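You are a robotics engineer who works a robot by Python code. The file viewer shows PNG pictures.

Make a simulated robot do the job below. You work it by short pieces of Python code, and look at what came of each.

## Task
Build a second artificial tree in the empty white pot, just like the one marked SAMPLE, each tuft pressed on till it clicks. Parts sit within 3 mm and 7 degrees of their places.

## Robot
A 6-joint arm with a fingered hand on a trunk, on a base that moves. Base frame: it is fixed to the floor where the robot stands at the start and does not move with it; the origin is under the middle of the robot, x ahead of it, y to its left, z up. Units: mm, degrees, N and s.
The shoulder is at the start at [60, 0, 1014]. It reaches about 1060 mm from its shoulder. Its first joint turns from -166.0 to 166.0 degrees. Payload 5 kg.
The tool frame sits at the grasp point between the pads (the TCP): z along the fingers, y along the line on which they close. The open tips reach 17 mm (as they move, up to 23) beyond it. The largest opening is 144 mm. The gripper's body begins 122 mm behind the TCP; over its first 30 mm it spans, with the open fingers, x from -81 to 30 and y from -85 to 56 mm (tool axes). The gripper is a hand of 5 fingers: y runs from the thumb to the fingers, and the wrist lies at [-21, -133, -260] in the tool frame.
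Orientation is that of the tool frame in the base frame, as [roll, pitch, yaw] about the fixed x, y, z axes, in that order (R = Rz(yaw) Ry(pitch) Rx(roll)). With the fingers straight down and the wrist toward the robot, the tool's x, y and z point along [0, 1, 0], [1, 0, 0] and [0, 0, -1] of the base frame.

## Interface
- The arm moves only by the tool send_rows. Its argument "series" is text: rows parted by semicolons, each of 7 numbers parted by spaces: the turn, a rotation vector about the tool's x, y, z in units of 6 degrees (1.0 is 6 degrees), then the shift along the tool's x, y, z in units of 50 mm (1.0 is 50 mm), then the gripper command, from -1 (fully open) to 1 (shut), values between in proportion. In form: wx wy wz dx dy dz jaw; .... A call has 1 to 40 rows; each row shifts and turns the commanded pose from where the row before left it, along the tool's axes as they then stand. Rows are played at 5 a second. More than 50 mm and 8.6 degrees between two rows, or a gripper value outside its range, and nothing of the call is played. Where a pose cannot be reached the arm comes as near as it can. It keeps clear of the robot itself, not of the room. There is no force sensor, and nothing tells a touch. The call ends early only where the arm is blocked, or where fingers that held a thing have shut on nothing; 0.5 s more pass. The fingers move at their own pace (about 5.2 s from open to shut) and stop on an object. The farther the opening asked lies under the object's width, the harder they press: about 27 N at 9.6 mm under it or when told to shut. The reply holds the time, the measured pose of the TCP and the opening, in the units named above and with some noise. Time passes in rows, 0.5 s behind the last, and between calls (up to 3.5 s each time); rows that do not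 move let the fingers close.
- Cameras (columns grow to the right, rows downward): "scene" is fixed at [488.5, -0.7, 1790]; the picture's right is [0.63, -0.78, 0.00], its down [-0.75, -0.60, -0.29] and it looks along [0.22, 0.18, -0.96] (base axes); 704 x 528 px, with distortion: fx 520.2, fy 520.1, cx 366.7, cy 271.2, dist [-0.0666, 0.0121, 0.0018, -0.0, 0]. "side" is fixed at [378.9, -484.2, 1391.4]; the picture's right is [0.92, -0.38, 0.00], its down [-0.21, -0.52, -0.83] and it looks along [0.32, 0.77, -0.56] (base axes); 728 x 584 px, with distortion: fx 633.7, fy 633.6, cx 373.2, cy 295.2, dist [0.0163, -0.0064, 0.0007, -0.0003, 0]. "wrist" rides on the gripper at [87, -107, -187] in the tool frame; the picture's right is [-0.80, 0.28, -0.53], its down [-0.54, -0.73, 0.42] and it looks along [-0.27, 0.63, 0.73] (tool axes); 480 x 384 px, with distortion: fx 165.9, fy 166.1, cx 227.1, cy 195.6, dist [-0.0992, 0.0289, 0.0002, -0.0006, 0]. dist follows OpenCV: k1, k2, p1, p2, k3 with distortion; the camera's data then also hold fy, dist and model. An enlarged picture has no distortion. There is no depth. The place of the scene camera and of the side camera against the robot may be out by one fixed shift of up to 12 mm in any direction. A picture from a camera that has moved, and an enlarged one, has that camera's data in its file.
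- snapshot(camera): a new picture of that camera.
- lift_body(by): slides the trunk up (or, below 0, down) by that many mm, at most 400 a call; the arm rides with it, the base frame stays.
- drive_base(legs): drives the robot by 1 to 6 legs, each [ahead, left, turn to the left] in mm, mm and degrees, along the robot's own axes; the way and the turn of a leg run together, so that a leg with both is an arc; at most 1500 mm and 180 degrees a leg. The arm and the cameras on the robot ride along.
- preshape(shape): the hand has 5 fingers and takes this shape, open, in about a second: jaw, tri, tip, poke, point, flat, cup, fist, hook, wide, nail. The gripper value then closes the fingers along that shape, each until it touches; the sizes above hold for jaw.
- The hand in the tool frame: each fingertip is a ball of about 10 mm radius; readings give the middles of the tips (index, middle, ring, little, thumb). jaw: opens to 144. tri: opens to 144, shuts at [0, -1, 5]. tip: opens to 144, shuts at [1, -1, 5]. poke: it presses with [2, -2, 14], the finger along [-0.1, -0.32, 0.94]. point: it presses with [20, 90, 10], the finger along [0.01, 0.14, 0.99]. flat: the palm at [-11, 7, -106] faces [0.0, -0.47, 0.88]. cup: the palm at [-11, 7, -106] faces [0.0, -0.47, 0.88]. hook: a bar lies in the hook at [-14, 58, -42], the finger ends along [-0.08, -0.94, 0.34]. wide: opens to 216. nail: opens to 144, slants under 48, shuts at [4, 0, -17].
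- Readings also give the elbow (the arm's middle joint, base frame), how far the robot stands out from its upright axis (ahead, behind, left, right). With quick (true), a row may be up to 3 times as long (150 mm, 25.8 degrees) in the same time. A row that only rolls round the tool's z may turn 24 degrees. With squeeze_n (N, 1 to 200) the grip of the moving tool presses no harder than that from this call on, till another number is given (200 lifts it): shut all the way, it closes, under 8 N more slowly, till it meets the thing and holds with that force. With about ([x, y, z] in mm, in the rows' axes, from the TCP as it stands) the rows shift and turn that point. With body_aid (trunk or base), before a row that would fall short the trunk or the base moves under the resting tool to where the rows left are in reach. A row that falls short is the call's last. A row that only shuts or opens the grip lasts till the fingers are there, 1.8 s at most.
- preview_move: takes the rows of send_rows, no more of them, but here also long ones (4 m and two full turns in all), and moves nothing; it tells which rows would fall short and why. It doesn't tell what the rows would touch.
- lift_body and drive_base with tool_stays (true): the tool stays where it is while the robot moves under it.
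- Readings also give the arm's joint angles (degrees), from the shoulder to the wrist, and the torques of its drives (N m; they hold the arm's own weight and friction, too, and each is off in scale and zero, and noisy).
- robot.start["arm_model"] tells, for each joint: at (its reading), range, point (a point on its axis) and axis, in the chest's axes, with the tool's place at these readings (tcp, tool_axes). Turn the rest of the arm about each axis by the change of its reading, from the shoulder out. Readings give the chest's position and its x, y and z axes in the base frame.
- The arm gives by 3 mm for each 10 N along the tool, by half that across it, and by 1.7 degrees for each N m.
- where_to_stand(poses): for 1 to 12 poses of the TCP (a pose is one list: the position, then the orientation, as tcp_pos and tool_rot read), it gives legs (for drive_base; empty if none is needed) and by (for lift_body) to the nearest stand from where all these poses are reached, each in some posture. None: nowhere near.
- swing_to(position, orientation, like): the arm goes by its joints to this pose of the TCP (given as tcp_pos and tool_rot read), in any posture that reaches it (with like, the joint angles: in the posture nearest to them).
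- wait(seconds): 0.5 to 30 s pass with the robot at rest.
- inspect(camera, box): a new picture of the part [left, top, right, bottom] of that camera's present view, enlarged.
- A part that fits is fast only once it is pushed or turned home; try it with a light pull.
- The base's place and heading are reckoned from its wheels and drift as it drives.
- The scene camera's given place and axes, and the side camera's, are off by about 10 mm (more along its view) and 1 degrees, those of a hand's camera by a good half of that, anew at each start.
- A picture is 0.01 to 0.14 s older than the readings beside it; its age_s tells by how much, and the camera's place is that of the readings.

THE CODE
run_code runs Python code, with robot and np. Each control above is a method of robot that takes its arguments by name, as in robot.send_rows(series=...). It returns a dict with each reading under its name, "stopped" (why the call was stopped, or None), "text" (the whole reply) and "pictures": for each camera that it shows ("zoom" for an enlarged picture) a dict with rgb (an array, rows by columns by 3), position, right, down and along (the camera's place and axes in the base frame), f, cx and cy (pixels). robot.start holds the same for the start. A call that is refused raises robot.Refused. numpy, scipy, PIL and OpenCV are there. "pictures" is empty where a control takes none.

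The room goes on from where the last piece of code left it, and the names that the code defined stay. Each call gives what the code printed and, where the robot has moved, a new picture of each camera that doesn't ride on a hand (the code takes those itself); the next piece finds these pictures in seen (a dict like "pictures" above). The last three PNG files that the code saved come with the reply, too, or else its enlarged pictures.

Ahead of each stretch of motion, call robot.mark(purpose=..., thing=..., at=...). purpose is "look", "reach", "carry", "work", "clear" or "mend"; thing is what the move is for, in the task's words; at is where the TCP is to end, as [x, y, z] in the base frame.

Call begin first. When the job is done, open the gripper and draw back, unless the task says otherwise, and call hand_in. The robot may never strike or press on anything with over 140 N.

Request:
begin()

```text
The code runs in /workdir/runs/start0.
time: 0.0
tcp_pos: [307.5, 343.4, 987.3]
tool_rot: [180.0, 0.1, 90.0]
opening: 144.0
shape: jaw
fingertips: [[8.7, 81.0, 5.1], [-16.0, 82.1, 6.0], [-38.6, 83.1, 0.6], [-60.3, 79.7, -25.5], [0.3, -83.7, 2.8]]
joint angles: [-70.4, -15.0, 0.0, 127.2, -60.3, 71.5, 68.8]
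joint torques: [-1.27, -11.25, 0.64, -13.64, -2.12, -0.76, -0.01]
elbow: [43.5, -49.0, 1366.4]
trunk travel left (down, up): [-423.0, 167.0]
robot x, y, heading: [-0.6, 1.1, -0.0]
stands out: [415.0, 319.0, 449.0, 319.0]
chest position: [-0.4, 1.5, 1013.0]
chest axes: [[1.0, 0.0, 0.0], [0.0, 1.0, -0.0011], [0.0, 0.0011, 1.0]]
at 0 s; pictures: scene, side
```

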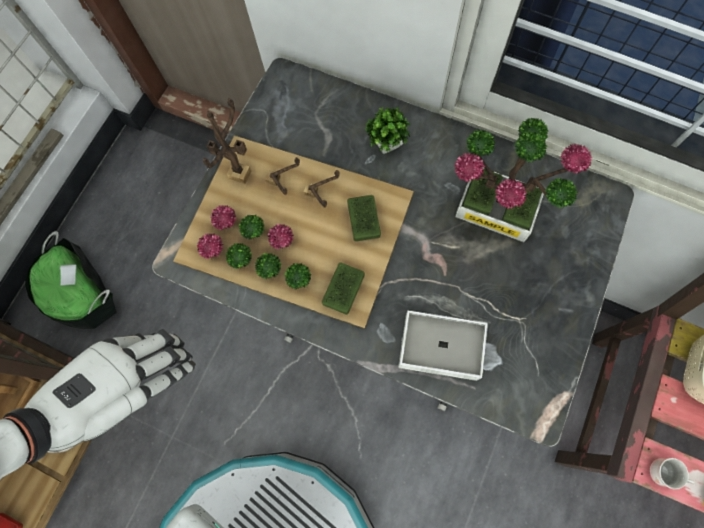

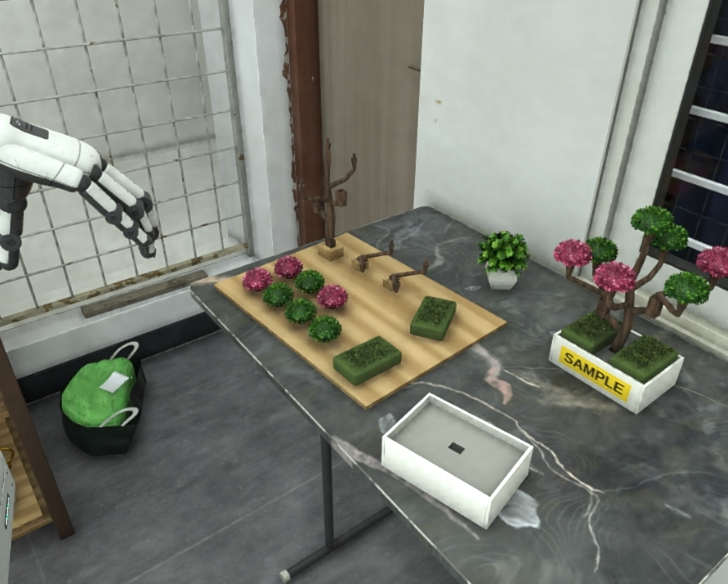

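```python
import json
print({k:v for k,v in robot.start.items() if k not in('pictures',)})
for k,p in robot.start['pictures'].items():
    print(k,{a:b for a,b in p.items() if a!='rgb'})
from PIL import Image
Z={}
def zoom(cam,box,name):
    r=robot.inspect(camera=cam,box=box)
    p=r['pictures']['zoom']; Z[name]=p
    Image.fromarray(p['rgb']).save(name+'.png')
    print(name,p['rgb'].shape,{a:b for a,b in p.items() if a!='rgb'})
    return p
zoom('scene',[440,105,610,250],'sc_sample')
zoom('side',[535,190,728,420],'si_sample')
zoom('side',[290,130,450,310],'si_parts')
```

```text
{'stopped': None, 'text': 'time: 0.0\ntcp_pos: [307.5, 343.4, 987.3]\ntool_rot: [180.0, 0.1, 90.0]\nopening: 144.0\nshape: jaw\nfingertips: [[8.7, 81.0, 5.1], [-16.0, 82.1, 6.0], [-38.6, 83.1, 0.6], [-60.3, 79.7, -25.5], [0.3, -83.7, 2.8]]\njoint angles: [-70.4, -15.0, 0.0, 127.2, -60.3, 71.5, 68.8]\njoint torques: [-1.27, -11.25, 0.64, -13.64, -2.12, -0.76, -0.01]\nelbow: [43.5, -49.0, 1366.4]\ntrunk travel left (down, up): [-423.0, 167.0]\nrobot x, y, heading: [-0.6, 1.1, -0.0]\nstands out: [415.0, 319.0, 449.0, 319.0]\nchest position: [-0.4, 1.5, 1013.0]\nchest axes: [[1.0, 0.0, 0.0], [0.0, 1.0, -0.0011], [0.0, 0.0011, 1.0]]', 'time': 0.0, 'tcp_pos': [307.5, 343.4, 987.3], 'tool_rot': [180.0, 0.1, 90.0], 'opening': 144.0, 'shape': 'jaw', 'fingertips': [[8.7, 81.0, 5.1], [-16.0, 82.1, 6.0], [-38.6, 83.1, 0.6], [-60.3, 79.7, -25.5], [0.3, -83.7, 2.8]], 'joint angles': [-70.4, -15.0, 0.0, 127.2, -60.3, 71.5, 68.8], 'joint torques': [-1.27, -11.25, 0.64, -13.64, -2.12, -0.76, -0.01], 'elbow': [43.5, -49.0, 1366.4], 'trunk travel left (down, up)': [-423.0, 167.0], 'robot x, y, heading': [-0.6, 1.1, -0.0], 'stands out': [415.0, 319.0, 449.0, 319.0], 'chest position': [-0.4, 1.5, 1013.0], 'chest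 axes': [[1.0, 0.0, 0.0], [0.0, 1.0, -0.0011], [0.0, 0.0011, 1.0]], 'arm_model': {'at': [-70.39, -15.03, 0.0, 127.16, -60.28, 71.49, 68.78], 'range': [[-164.0, 164.0], [-84.0, 118.0], [0.0, 0.0], [2.0, 147.0], [-164.0, 164.0], [-164.0, 164.0], [-172.0, 172.0]], 'point': [[60.0, -0.9, -171.4], [60.0, -1.1, 0.2], [50.8, -27.1, 102.7], [42.0, -52.2, 352.0], [87.7, 76.2, 338.9], [174.4, 319.8, 234.0], [216.5, 319.9, 178.1]], 'axis': [[0.0, 0.0011, -1.0], [-0.942, 0.3356, 0.0004], [0.0, 0.0, 0.0], [-0.942, 0.3356, 0.0004], [0.3108, 0.873, -0.3759], [-0.344, 0.3144, -0.8847], [0.6015, 0.001, -0.7989]], 'slides': [False, False, False, False, False, False, False], 'tcp': [307.6, 341.4, -26.2], 'tool_axes': [[-0.0001, 1.0, 0.0012], [1.0, 0.0001, -0.0004], [-0.0004, 0.0012, -1.0]]}}
scene {'position': array([ 4.885e+02, -7.000e-01,  1.790e+03]), 'right': array([ 0.6253, -0.7804,  0.    ]), 'down': array([-0.7477, -0.599 , -0.2867]), 'along': array([ 0.2237,  0.1792, -0.958 ]), 'f': 520.2, 'cx': 366.7, 'cy': 271.2, 'fy': 520.1, 'dist': array([-0.0666,  0.0121,  0.0018, -0.    ,  0.    ]), 'model': 'radial', 'age_s': 0.091}
wrist {'position': array([ 201.2,  431.4, 1171.4]), 'right': array([ 0.284 , -0.7957,  0.5349]), 'down': array([-0.7256, -0.5431, -0.4227]), 'along': array([ 0.6268, -0.268 , -0.7316]), 'f': 165.9, 'cx': 227.1, 'cy': 195.6, 'fy': 166.1, 'dist': array([-0.0992,  0.0289,  0.0002, -0.0006,  0.    ]), 'model': 'radial', 'age_s': 0.037}
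side {'position': array([ 378.9, -484.2, 1391.4]), 'right': array([ 0.9235, -0.3837,  0.    ]), 'down': array([-0.2141, -0.5153, -0.8298]), 'along': array([ 0.3184,  0.7663, -0.558 ]), 'f': 633.7, 'cx': 373.2, 'cy': 295.2, 'fy': 633.6, 'dist': array([ 0.0163, -0.0064,  0.0007, -0.0003,  0.    ]), 'model': 'radial', 'age_s': 0.072}
sc_sample (525, 704, 3) {'position': array([ 4.885e+02, -7.000e-01,  1.790e+03]), 'right': array([ 0.6253, -0.7804,  0.    ]), 'down': array([-0.7477, -0.599 , -0.2867]), 'along': array([ 0.2237,  0.1792, -0.958 ]), 'f': 1830.8, 'cx': -215.2, 'cy': 599.4, 'age_s': 0.091}
si_sample (581, 728, 3) {'position': array([ 378.9, -484.2, 1391.4]), 'right': array([ 0.9235, -0.3837,  0.    ]), 'down': array([-0.2141, -0.5153, -0.8298]), 'along': array([ 0.3184,  0.7663, -0.558 ]), 'f': 1603.5, 'cx': -213.2, 'cy': 265.9, 'age_s': 0.072}
si_parts (581, 728, 3) {'position': array([ 378.9, -484.2, 1391.4]), 'right': array([ 0.9235, -0.3837,  0.    ]), 'down': array([-0.2141, -0.5153, -0.8298]), 'along': array([ 0.3184,  0.7663, -0.558 ]), 'f': 2046.9, 'cx': 374.2, 'cy': 533.4, 'age_s': 0.072}
at 0 s; pictures: sc_sample.png, si_sample.png, si_parts.png
```

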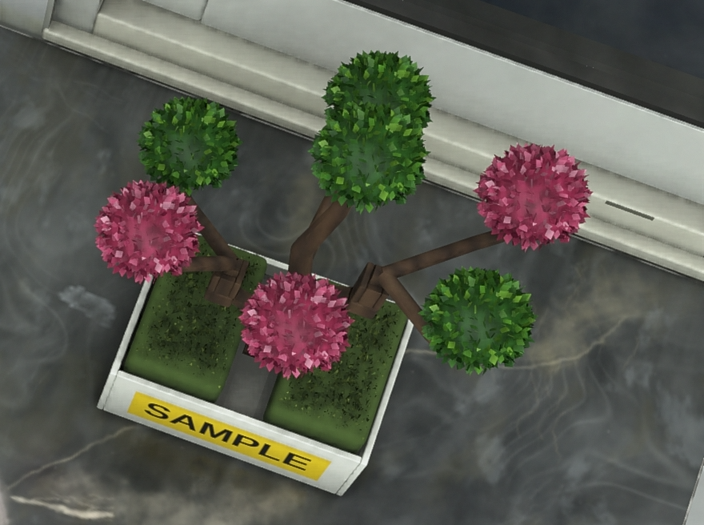

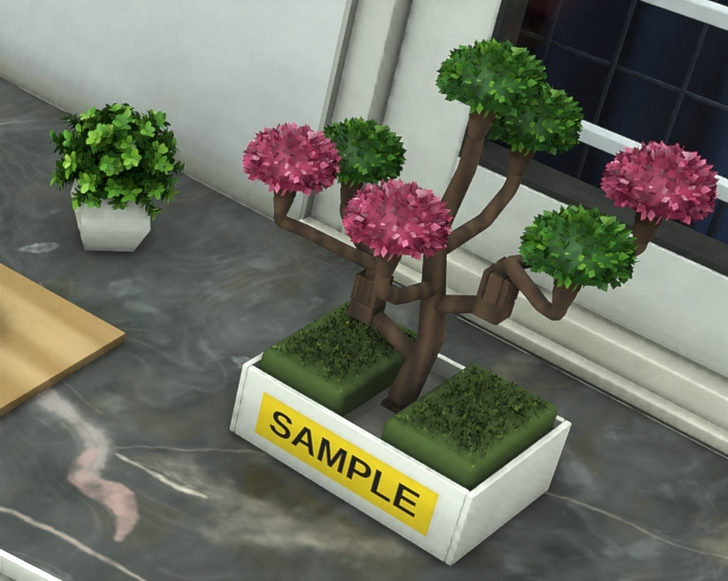

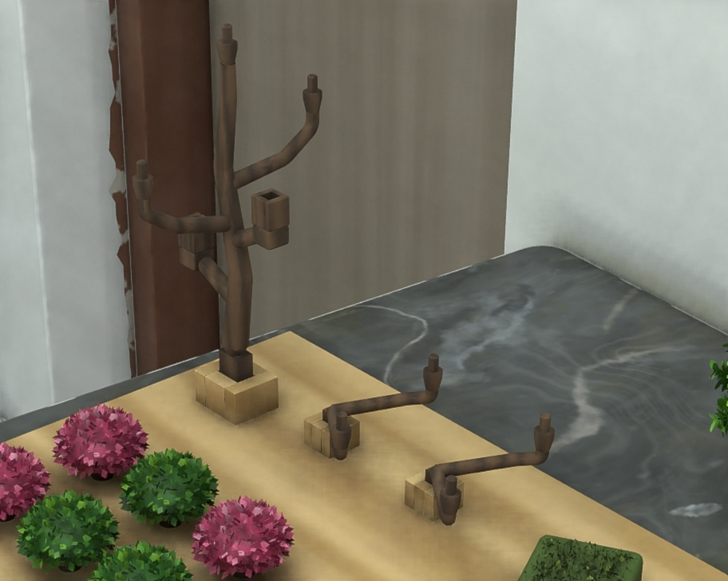

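```python
zoom('scene',[190,90,350,220],'sc_parts')
zoom('scene',[180,185,340,305],'sc_tufts')
zoom('side',[230,240,360,350],'si_tufts')
```

```text
sc_parts (525, 704, 3) {'position': array([ 4.885e+02, -7.000e-01,  1.790e+03]), 'right': array([ 0.6253, -0.7804,  0.    ]), 'down': array([-0.7477, -0.599 , -0.2867]), 'along': array([ 0.2237,  0.1792, -0.958 ]), 'f': 2047.1, 'cx': 738.5, 'cy': 726.3, 'age_s': 0.091}
sc_tufts (525, 704, 3) {'position': array([ 4.885e+02, -7.000e-01,  1.790e+03]), 'right': array([ 0.6253, -0.7804,  0.    ]), 'down': array([-0.7477, -0.599 , -0.2867]), 'along': array([ 0.2237,  0.1792, -0.958 ]), 'f': 2250.2, 'cx': 818.0, 'cy': 377.7, 'age_s': 0.091}
si_tufts (581, 728, 3) {'position': array([ 378.9, -484.2, 1391.4]), 'right': array([ 0.9235, -0.3837,  0.    ]), 'down': array([-0.2141, -0.5153, -0.8298]), 'along': array([ 0.3184,  0.7663, -0.558 ]), 'f': 3347.2, 'cx': 776.6, 'cy': 291.5, 'age_s': 0.072}
at 0 s; pictures: sc_parts.png, sc_tufts.png, si_tufts.png
```

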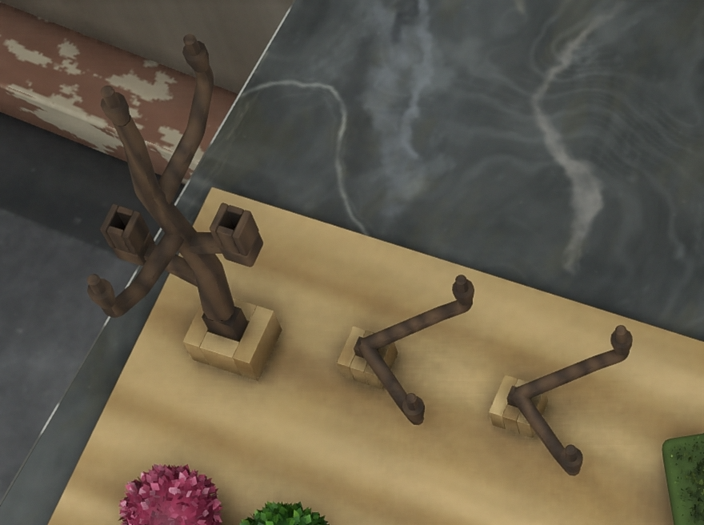

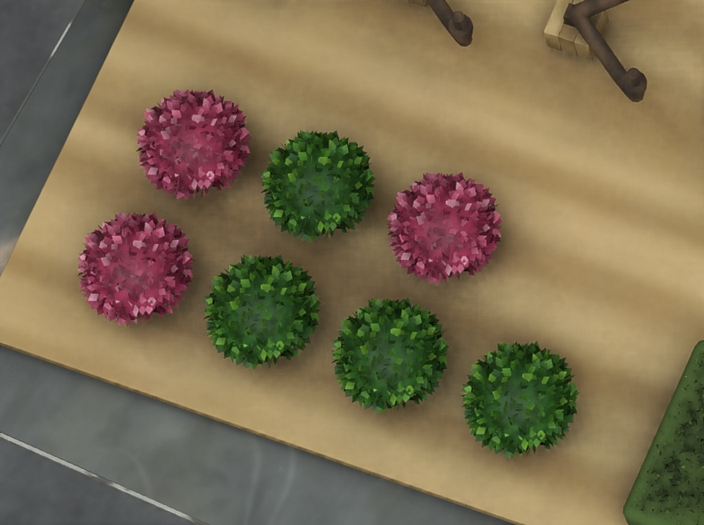

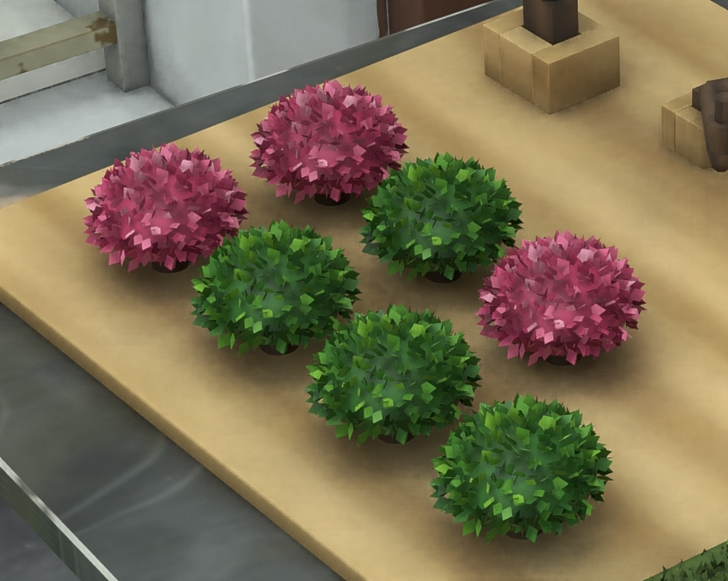

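```python
zoom('scene',[385,295,505,390],'sc_pot')
zoom('side',[370,385,545,535],'si_pot')
r=robot.snapshot(camera='wrist'); Image.fromarray(r['pictures']['wrist']['rgb']).resize((960,768)).save('w.png')
```

```text
sc_pot (525, 704, 3) {'position': array([ 4.885e+02, -7.000e-01,  1.790e+03]), 'right': array([ 0.6253, -0.7804,  0.    ]), 'down': array([-0.7477, -0.599 , -0.2867]), 'along': array([ 0.2237,  0.1792, -0.958 ]), 'f': 2851.2, 'cx': -80.0, 'cy': -130.6, 'age_s': 0.091}
si_pot (581, 728, 3) {'position': array([ 378.9, -484.2, 1391.4]), 'right': array([ 0.9235, -0.3837,  0.    ]), 'down': array([-0.2141, -0.5153, -0.8298]), 'along': array([ 0.3184,  0.7663, -0.558 ]), 'f': 2463.4, 'cx': 36.5, 'cy': -348.5, 'age_s': 0.072}
at 0 s; pictures: sc_pot.png, si_pot.png, w.png
```

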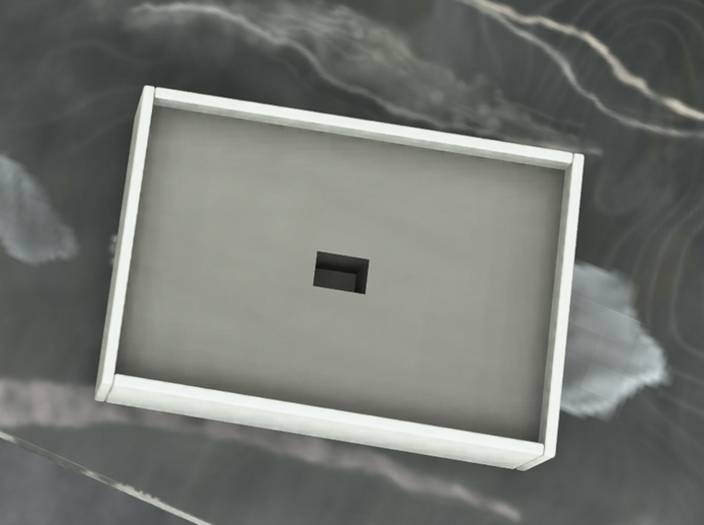

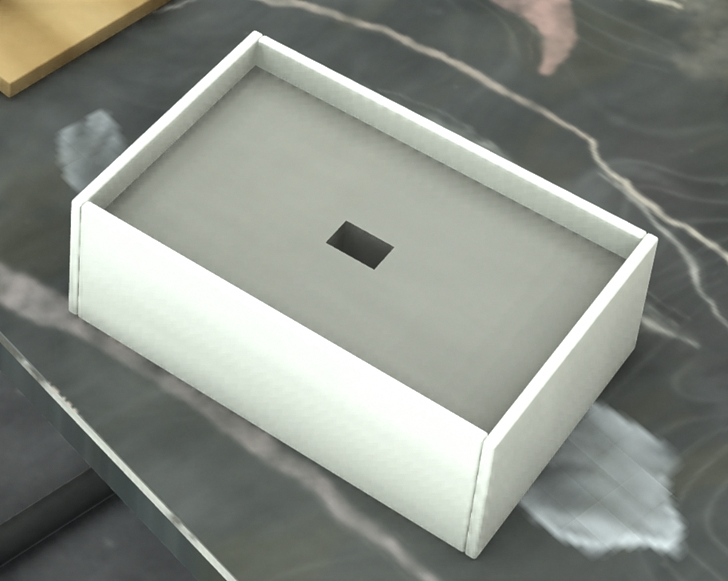

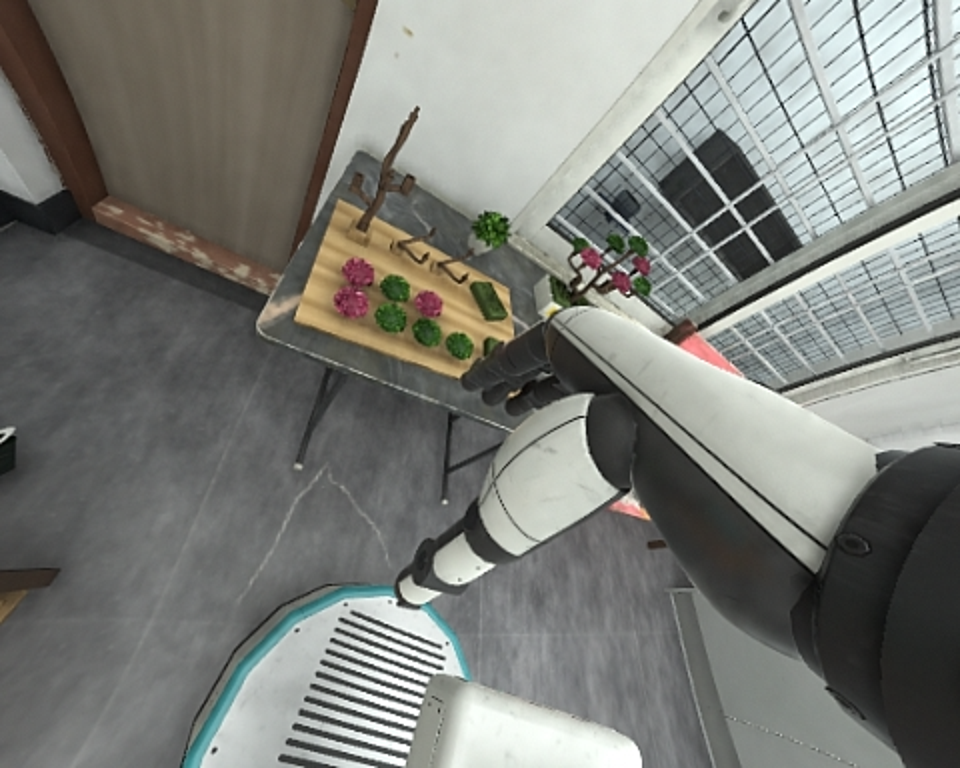

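```python
zoom('side',[290,130,380,215],'si_tr_top')
zoom('side',[290,185,380,270],'si_tr_bot')
zoom('scene',[190,95,280,190],'sc_tr')
```

```text
si_tr_top (581, 728, 3) {'position': array([ 378.9, -484.2, 1391.4]), 'right': array([ 0.9235, -0.3837,  0.    ]), 'down': array([-0.2141, -0.5153, -0.8298]), 'along': array([ 0.3184,  0.7663, -0.558 ]), 'f': 4333.4, 'cx': 625.2, 'cy': 1129.3, 'age_s': 0.072}
si_tr_bot (581, 728, 3) {'position': array([ 378.9, -484.2, 1391.4]), 'right': array([ 0.9235, -0.3837,  0.    ]), 'down': array([-0.2141, -0.5153, -0.8298]), 'along': array([ 0.3184,  0.7663, -0.558 ]), 'f': 4333.4, 'cx': 625.2, 'cy': 753.4, 'age_s': 0.072}
sc_tr (525, 704, 3) {'position': array([ 4.885e+02, -7.000e-01,  1.790e+03]), 'right': array([ 0.6253, -0.7804,  0.    ]), 'down': array([-0.7477, -0.599 , -0.2867]), 'along': array([ 0.2237,  0.1792, -0.958 ]), 'f': 2791.8, 'cx': 1067.7, 'cy': 962.6, 'age_s': 0.091}
at 0 s; pictures: si_tr_top.png, si_tr_bot.png, sc_tr.png
```

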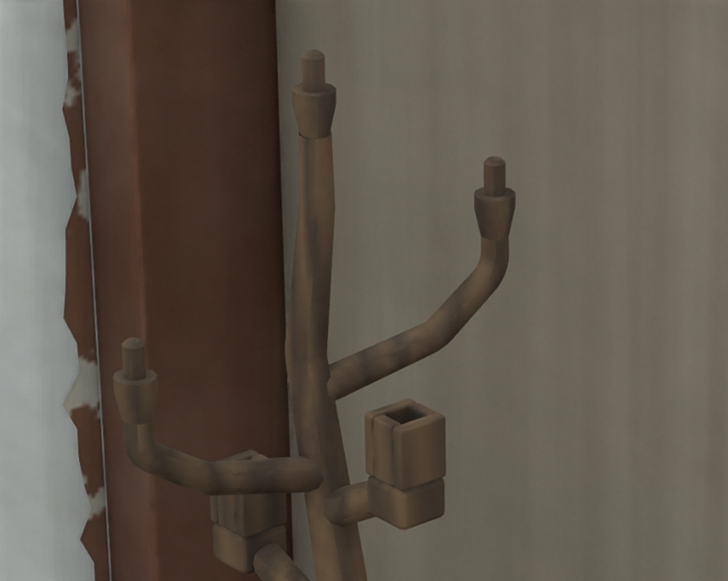

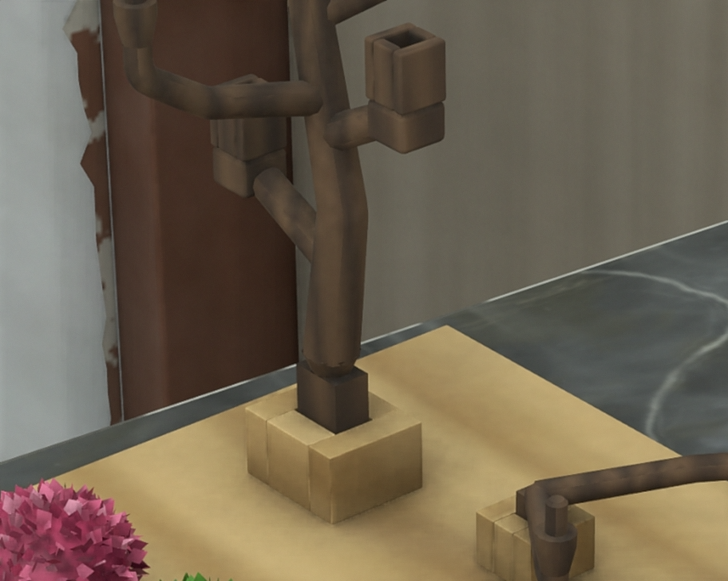

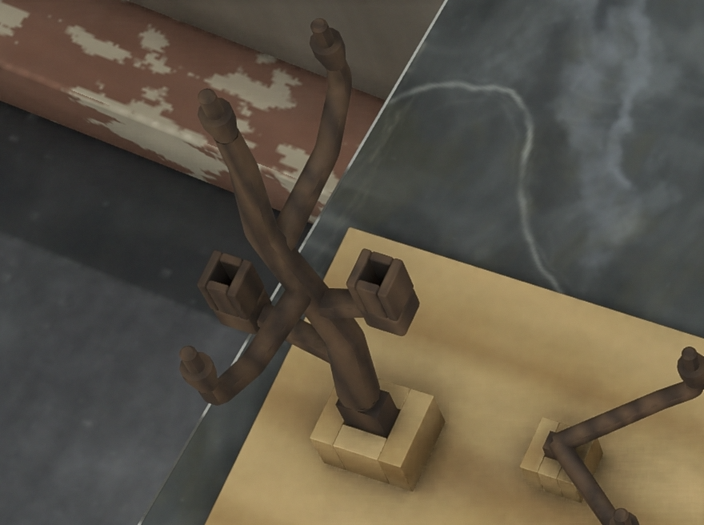

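```python
zoom('side',[345,230,440,305],'si_br')
zoom('scene',[260,145,350,215],'sc_br')
zoom('side',[575,260,695,365],'si_sample_low')
```

```text
si_br (581, 728, 3) {'position': array([ 378.9, -484.2, 1391.4]), 'right': array([ 0.9235, -0.3837,  0.    ]), 'down': array([-0.2141, -0.5153, -0.8298]), 'along': array([ 0.3184,  0.7663, -0.558 ]), 'f': 4855.5, 'cx': 216.1, 'cy': 503.0, 'age_s': 0.072}
sc_br (525, 704, 3) {'position': array([ 4.885e+02, -7.000e-01,  1.790e+03]), 'right': array([ 0.6253, -0.7804,  0.    ]), 'down': array([-0.7477, -0.599 , -0.2867]), 'along': array([ 0.2237,  0.1792, -0.958 ]), 'f': 3846.6, 'cx': 811.3, 'cy': 940.9, 'age_s': 0.091}
si_sample_low (581, 728, 3) {'position': array([ 378.9, -484.2, 1391.4]), 'right': array([ 0.9235, -0.3837,  0.    ]), 'down': array([-0.2141, -0.5153, -0.8298]), 'along': array([ 0.3184,  0.7663, -0.558 ]), 'f': 3511.2, 'cx': -1082.8, 'cy': 195.2, 'age_s': 0.072}
at 0 s; pictures: si_br.png, sc_br.png, si_sample_low.png
```

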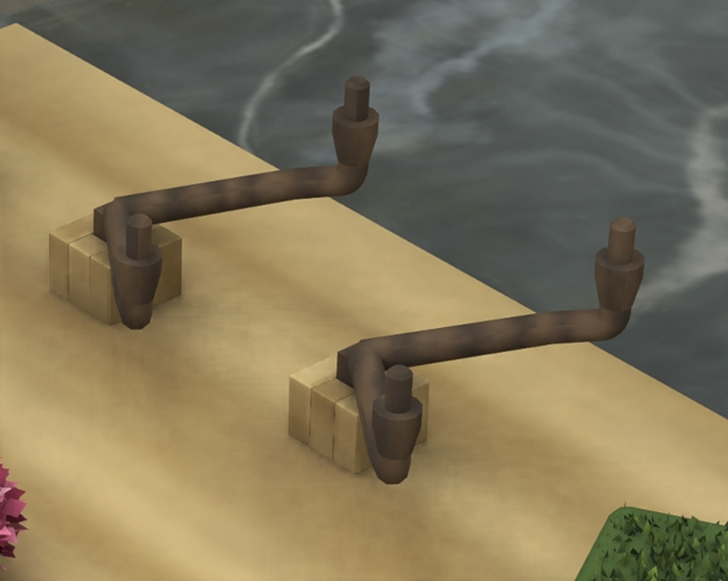

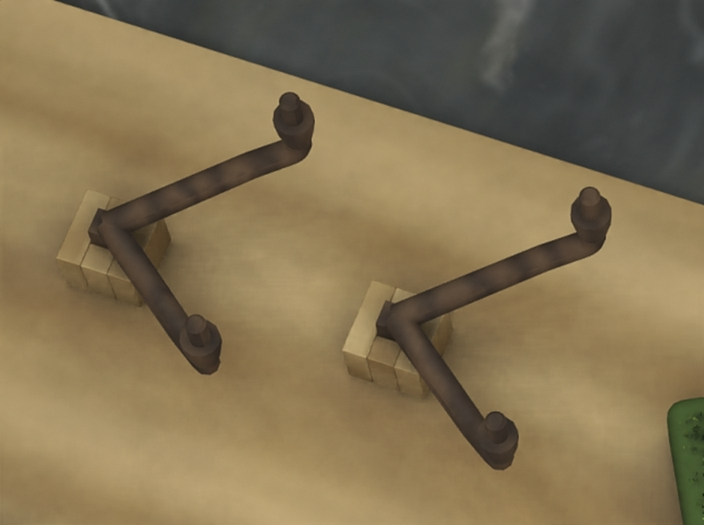

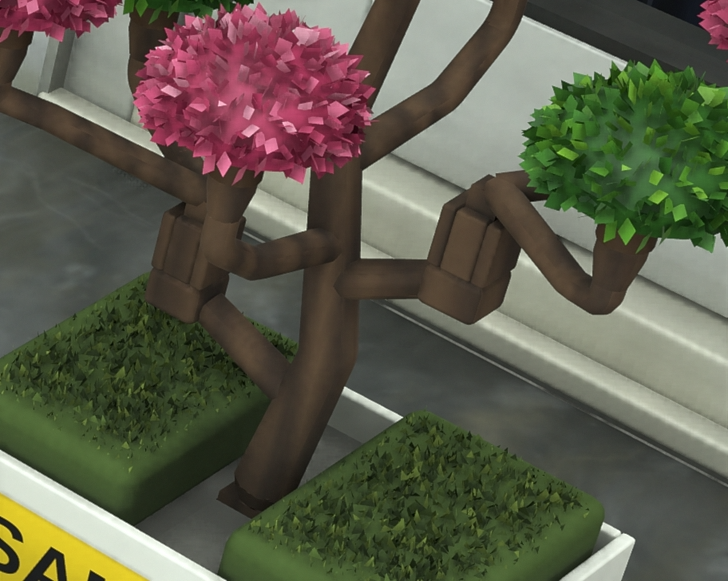

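```python
zoom('scene',[100,305,215,400],'sc_hand')
zoom('side',[0,105,170,285],'si_hand')
zoom('side',[90,180,180,270],'si_hand2')
```

```text
sc_hand (525, 704, 3) {'position': array([ 4.885e+02, -7.000e-01,  1.790e+03]), 'right': array([ 0.6253, -0.7804,  0.    ]), 'down': array([-0.7477, -0.599 , -0.2867]), 'along': array([ 0.2237,  0.1792, -0.958 ]), 'f': 2807.0, 'cx': 1498.0, 'cy': -183.0, 'age_s': 0.091}
si_hand (581, 728, 3) {'position': array([ 378.9, -484.2, 1391.4]), 'right': array([ 0.9235, -0.3837,  0.    ]), 'down': array([-0.2141, -0.5153, -0.8298]), 'along': array([ 0.3184,  0.7663, -0.558 ]), 'f': 2050.6, 'cx': 1203.3, 'cy': 614.0, 'age_s': 0.072}
si_hand2 (581, 728, 3) {'position': array([ 378.9, -484.2, 1391.4]), 'right': array([ 0.9235, -0.3837,  0.    ]), 'down': array([-0.2141, -0.5153, -0.8298]), 'along': array([ 0.3184,  0.7663, -0.558 ]), 'f': 4097.5, 'cx': 1899.7, 'cy': 743.9, 'age_s': 0.072}
at 0 s; pictures: sc_hand.png, si_hand.png, si_hand2.png
```

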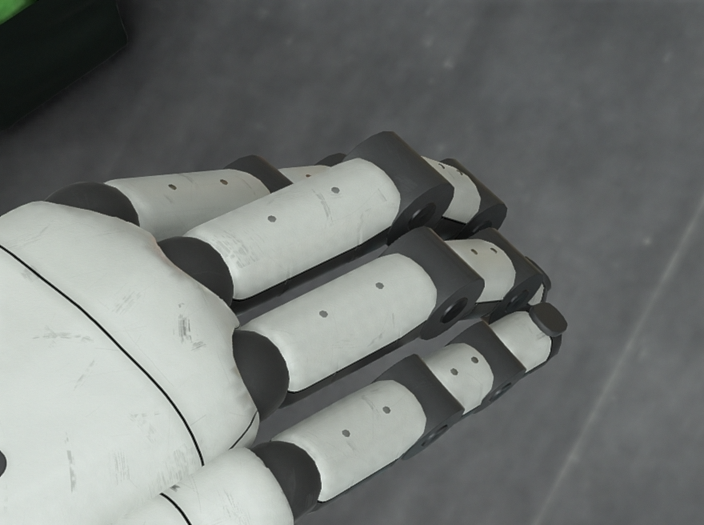

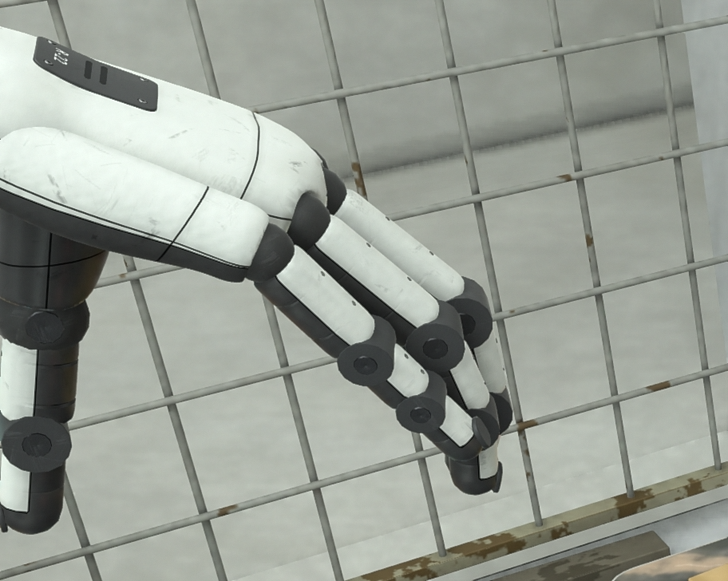

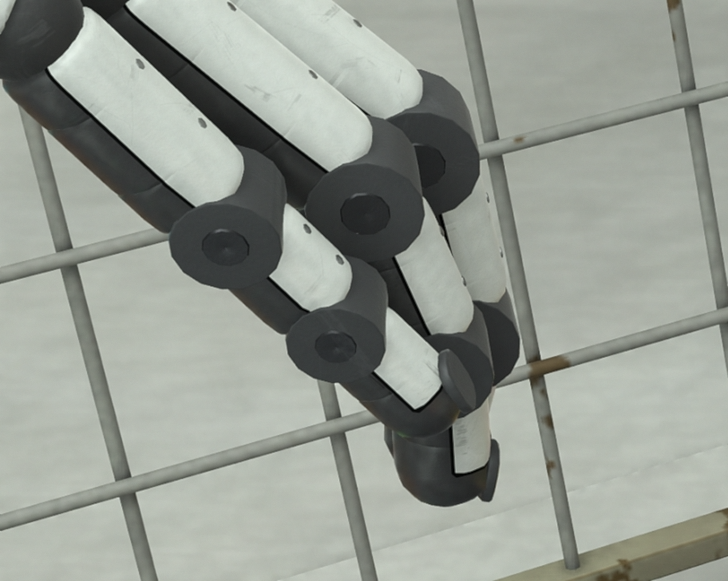

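```python
zoom('scene',[300,175,430,335],'sc_moss')
zoom('side',[320,280,515,415],'si_moss')
zoom('side',[180,240,290,330],'si_corner')
```

```text
sc_moss (525, 704, 3) {'position': array([ 4.885e+02, -7.000e-01,  1.790e+03]), 'right': array([ 0.6253, -0.7804,  0.    ]), 'down': array([-0.7477, -0.599 , -0.2867]), 'along': array([ 0.2237,  0.1792, -0.958 ]), 'f': 1700.6, 'cx': 357.6, 'cy': 315.8, 'age_s': 0.091}
si_moss (581, 728, 3) {'position': array([ 378.9, -484.2, 1391.4]), 'right': array([ 0.9235, -0.3837,  0.    ]), 'down': array([-0.2141, -0.5153, -0.8298]), 'along': array([ 0.3184,  0.7663, -0.558 ]), 'f': 2366.8, 'cx': 198.5, 'cy': 95.4, 'age_s': 0.072}
si_corner (581, 728, 3) {'position': array([ 378.9, -484.2, 1391.4]), 'right': array([ 0.9235, -0.3837,  0.    ]), 'down': array([-0.2141, -0.5153, -0.8298]), 'along': array([ 0.3184,  0.7663, -0.558 ]), 'f': 4093.7, 'cx': 1255.6, 'cy': 356.6, 'age_s': 0.072}
at 0 s; pictures: sc_moss.png, si_moss.png, si_corner.png
```

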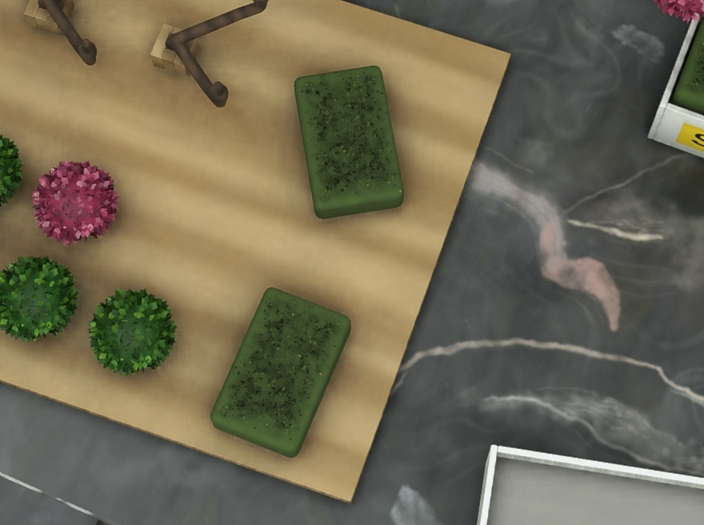

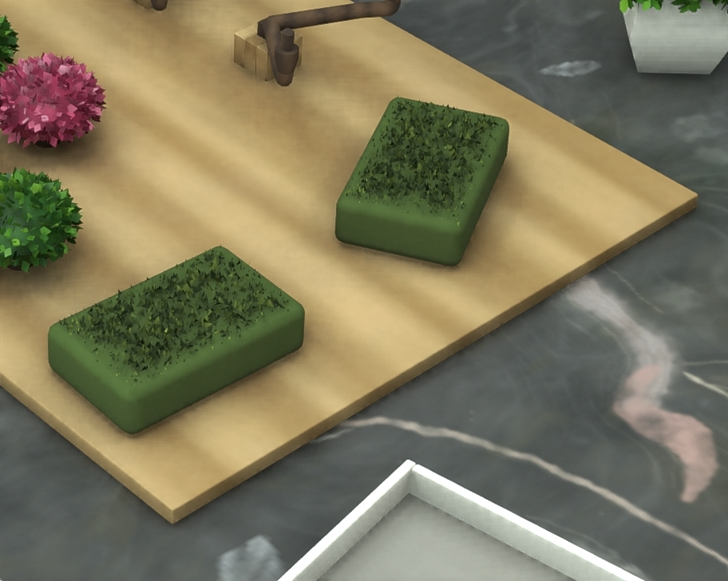

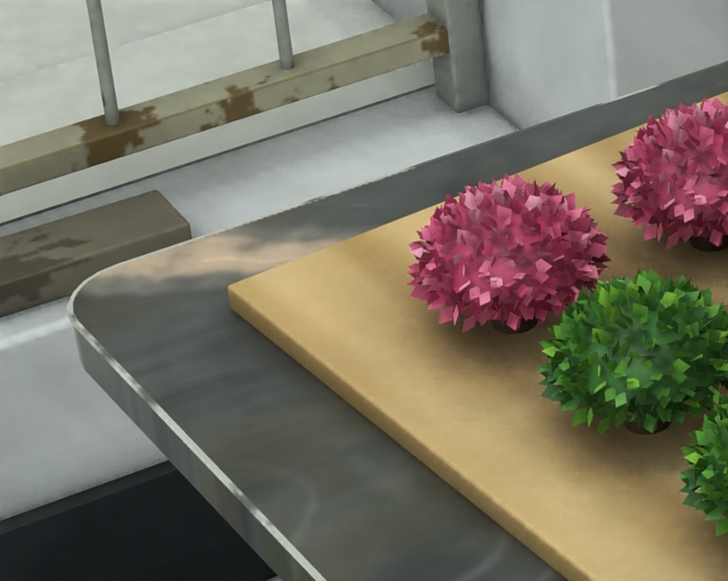

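```python
from scipy.spatial.transform import Rotation as Rot
from scipy.optimize import least_squares
import cv2
np.set_printoptions(precision=2,suppress=True,linewidth=150)
CAM0={}
for k in('scene','side'):
    p=robot.start['pictures'][k]
    R=np.array([p['right'],p['down'],p['along']]).T
    U,S,Vt=np.linalg.svd(R); R=U@Vt
    CAM0[k]=(R,np.array(p['position'],float))
CAM={k:(v[0].copy(),v[1].copy()) for k,v in CAM0.items()}
def nrm(name,u,v):
    p=Z[name]; return np.array([(u-p['cx'])/p['f'],(v-p['cy'])/p['f']])
def ray(cam,n,C=None):
    R,t=(C or CAM)[cam]; d=R@np.array([n[0],n[1],1]); return t,d/np.linalg.norm(d)
def tri_rays(rs):
    A=np.zeros((3,3));b=np.zeros(3)
    for o,d in rs:
        M=np.eye(3)-np.outer(d,d);A+=M;b+=M@o
    X=np.linalg.solve(A,b)
    return X,sum(np.linalg.norm(np.cross(X-o,d)) for o,d in rs)
def tri(a,b,C=None):
    return tri_rays([ray('scene',nrm(*a),C),ray('side',nrm(*b),C)])
zoom('scene',[145,225,225,295],'sc_corner')
P={
'tipTop':(('sc_tr',206,95),('si_tr_top',312.5,54)),
'tipBack':(('sc_tr',318.5,24),('si_tr_top',494,161)),
'tipFront':(('sc_tr',188,353),('si_tr_top',132.5,343)),
'sockR':(('sc_tr',375,271),('si_tr_top',404.5,414.5)),
'b1far':(('sc_br',289,100),('si_br',357,82)),
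'b1near':(('sc_br',197,323),('si_br',138.5,219)),
'b2far':(('sc_br',589,195),('si_br',623,223.5)),
'b2near':(('sc_br',496,421),('si_br',398.5,372)),
'brdFL':(('sc_tr',350,228),('si_tr_bot',447,325)),
'brdFR':(('sc_moss',510.5,54),('si_moss',697,195)),
'brdNR':(('sc_moss',351.5,499.5),('si_moss',173,511)),
'potFL':(('sc_pot',145,86),('si_pot',255,31)),
'potFR':(('sc_pot',583.5,155),('si_pot',658,238)),
'holeFL':(('sc_pot',317,251),('si_pot',346.5,221)),
'holeFR':(('sc_pot',369.5,259.5),('si_pot',394,246.5)),
'holeNR':(('sc_pot',365.5,294.5),('si_pot',374.5,269.5)),
'holeNL':(('sc_pot',313,285.5),('si_pot',326.5,243)),
'holdFR':(('sc_tr',433,394),('si_tr_bot',421.5,423)),
'holdNR':(('sc_tr',400.5,467),('si_tr_bot',330,459)),
'holdNL':(('sc_tr',310,437),('si_tr_bot',245,407)),
'h_l1':(('sc_hand',346.5,433),('si_hand2',140.5,63.5)),
'h_l2':(('sc_hand',386.5,410),('si_hand2',202.5,123)),
'h_l3':(('sc_hand',454.5,372),('si_hand2',306.5,228.5)),
'h_l4':(('sc_hand',474.5,359.5),('si_hand2',340,260)),
'h_r1':(('sc_hand',323.5,314),('si_hand2',232,6)),
'h_r2':(('sc_hand',379.5,286),('si_hand2',313.5,74.5)),
'h_m2':(('sc_hand',335,190),('si_hand2',357,23)),
}
for k,(a,b) in P.items():
    X,e=tri(a,b);print(k,X,round(e,2))
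zoom('scene',[445,185,550,250],'sc_spot')
zoom('side',[545,320,690,420],'si_spot')
```

```text
sc_corner (525, 704, 3) {'position': array([ 488.5,   -0.7, 1790. ]), 'right': array([ 0.63, -0.78,  0.  ]), 'down': array([-0.75, -0.6 , -0.29]), 'along': array([ 0.22,  0.18, -0.96]), 'f': 3851.4, 'cx': 1710.4, 'cy': 347.8, 'age_s': 0.091}
tipTop [726.11 555.11 994.4 ] 6.64
tipBack [784.57 575.98 949.1 ] 7.72
tipFront [666.66 532.37 932.71] 7.57
sockR [737.19 519.99 905.64] 8.84
b1far [809.44 449.77 823.66] 10.72
b1near [745.08 430.35 810.5 ] 11.12
b2far [839.06 365.46 823.64] 11.24
b2near [774.38 346.37 810.11] 11.56
brdFL [788.35 631.58 753.58] 10.41
brdFR [929.69 230.22 752.73] 14.45
brdNR [628.14 123.1  761.64] 13.76
potFL [699.98  73.93 804.02] 12.72
potFR [775.94 -60.05 803.37] 14.36
holeFL [692.77  -7.98 793.58] 13.43
holeFR [701.53 -23.94 794.17] 13.88
holeNR [690.83 -30.14 794.36] 13.64
holeNL [682.11 -14.11 793.93] 13.37
holdFR [746.86 540.15 775.74] 10.75
holdNR [714.39 527.17 777.86] 10.38
holdNL [701.48 564.32 778.1 ] 10.28
h_l1 [ 350.36  253.27 1086.04] 4.73
h_l2 [ 357.98  254.32 1072.69] 4.88
h_l3 [ 371.26  256.19 1048.22] 5.56
h_l4 [ 375.67  257.06 1040.46] 5.56
h_r1 [ 366.93  279.51 1083.57] 4.59
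h_r2 [ 378.13  279.68 1067.89] 4.84
h_m2 [ 387.99  307.43 1065.21] 5.0
sc_spot (525, 704, 3) {'position': array([ 488.5,   -0.7, 1790. ]), 'right': array([ 0.63, -0.78,  0.  ]), 'down': array([-0.75, -0.6 , -0.29]), 'along': array([ 0.22,  0.18, -0.96]), 'f': 3428.6, 'cx': -516.9, 'cy': 619.8, 'age_s': 0.091}
si_spot (581, 728, 3) {'position': array([ 378.9, -484.2, 1391.4]), 'right': array([ 0.92, -0.38,  0.  ]), 'down': array([-0.21, -0.52, -0.83]), 'along': array([ 0.32,  0.77, -0.56]), 'f': 3197.7, 'cx': -865.6, 'cy': -85.9, 'age_s': 0.072}
at 0 s; pictures: sc_corner.png, sc_spot.png, si_spot.png
```

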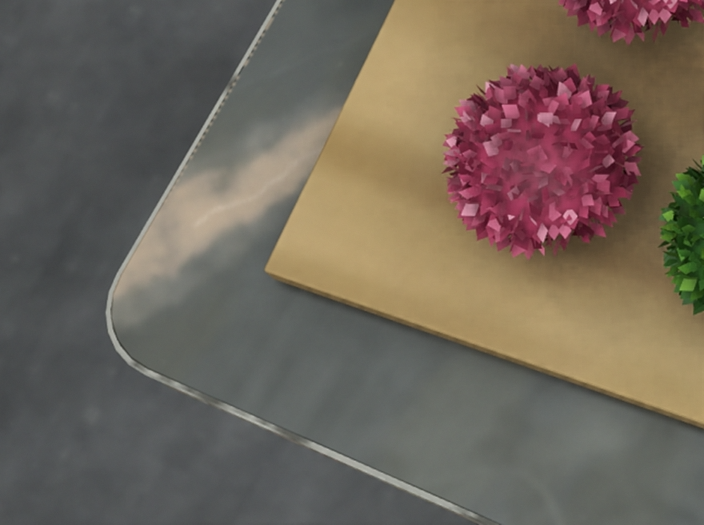

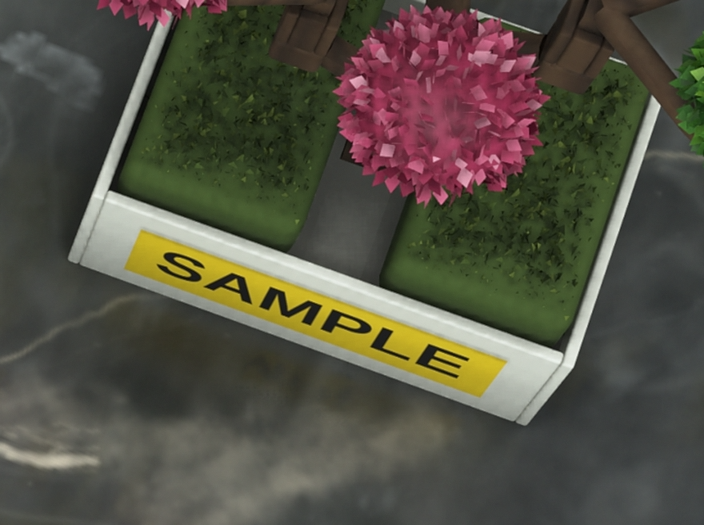

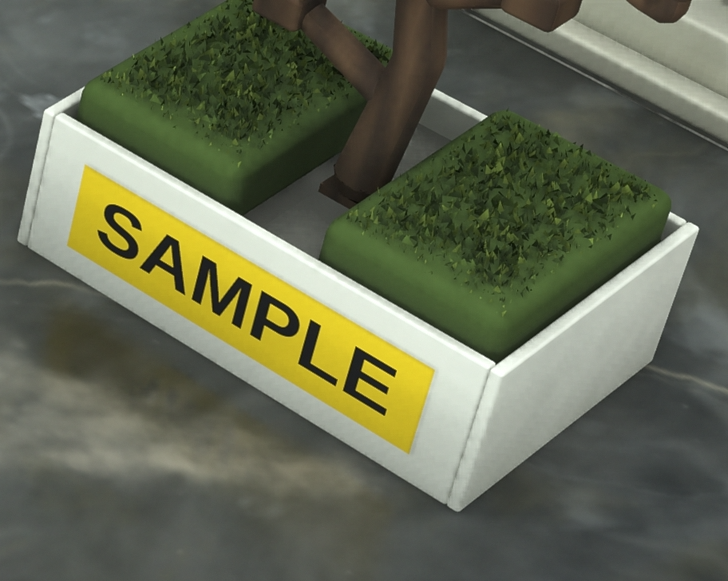

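```python
zoom('scene',[35,360,115,425],'sc_plate0')
zoom('side',[0,100,90,170],'si_plate0')
zoom('side',[0,205,85,280],'si_thumb0')
```

```text
sc_plate0 (525, 704, 3) {'position': array([ 488.5,   -0.7, 1790. ]), 'right': array([ 0.63, -0.78,  0.  ]), 'down': array([-0.75, -0.6 , -0.29]), 'along': array([ 0.22,  0.18, -0.96]), 'f': 4011.7, 'cx': 2657.9, 'cy': -694.8, 'age_s': 0.091}
si_plate0 (581, 728, 3) {'position': array([ 378.9, -484.2, 1391.4]), 'right': array([ 0.92, -0.38,  0.  ]), 'down': array([-0.21, -0.52, -0.83]), 'along': array([ 0.32,  0.77, -0.56]), 'f': 5175.3, 'cx': 3031.2, 'cy': 1594.2, 'age_s': 0.072}
si_thumb0 (581, 728, 3) {'position': array([ 378.9, -484.2, 1391.4]), 'right': array([ 0.92, -0.38,  0.  ]), 'down': array([-0.21, -0.52, -0.83]), 'along': array([ 0.32,  0.77, -0.56]), 'f': 4924.1, 'cx': 2889.7, 'cy': 699.6, 'age_s': 0.072}
at 0 s; pictures: sc_plate0.png, si_plate0.png, si_thumb0.png
```

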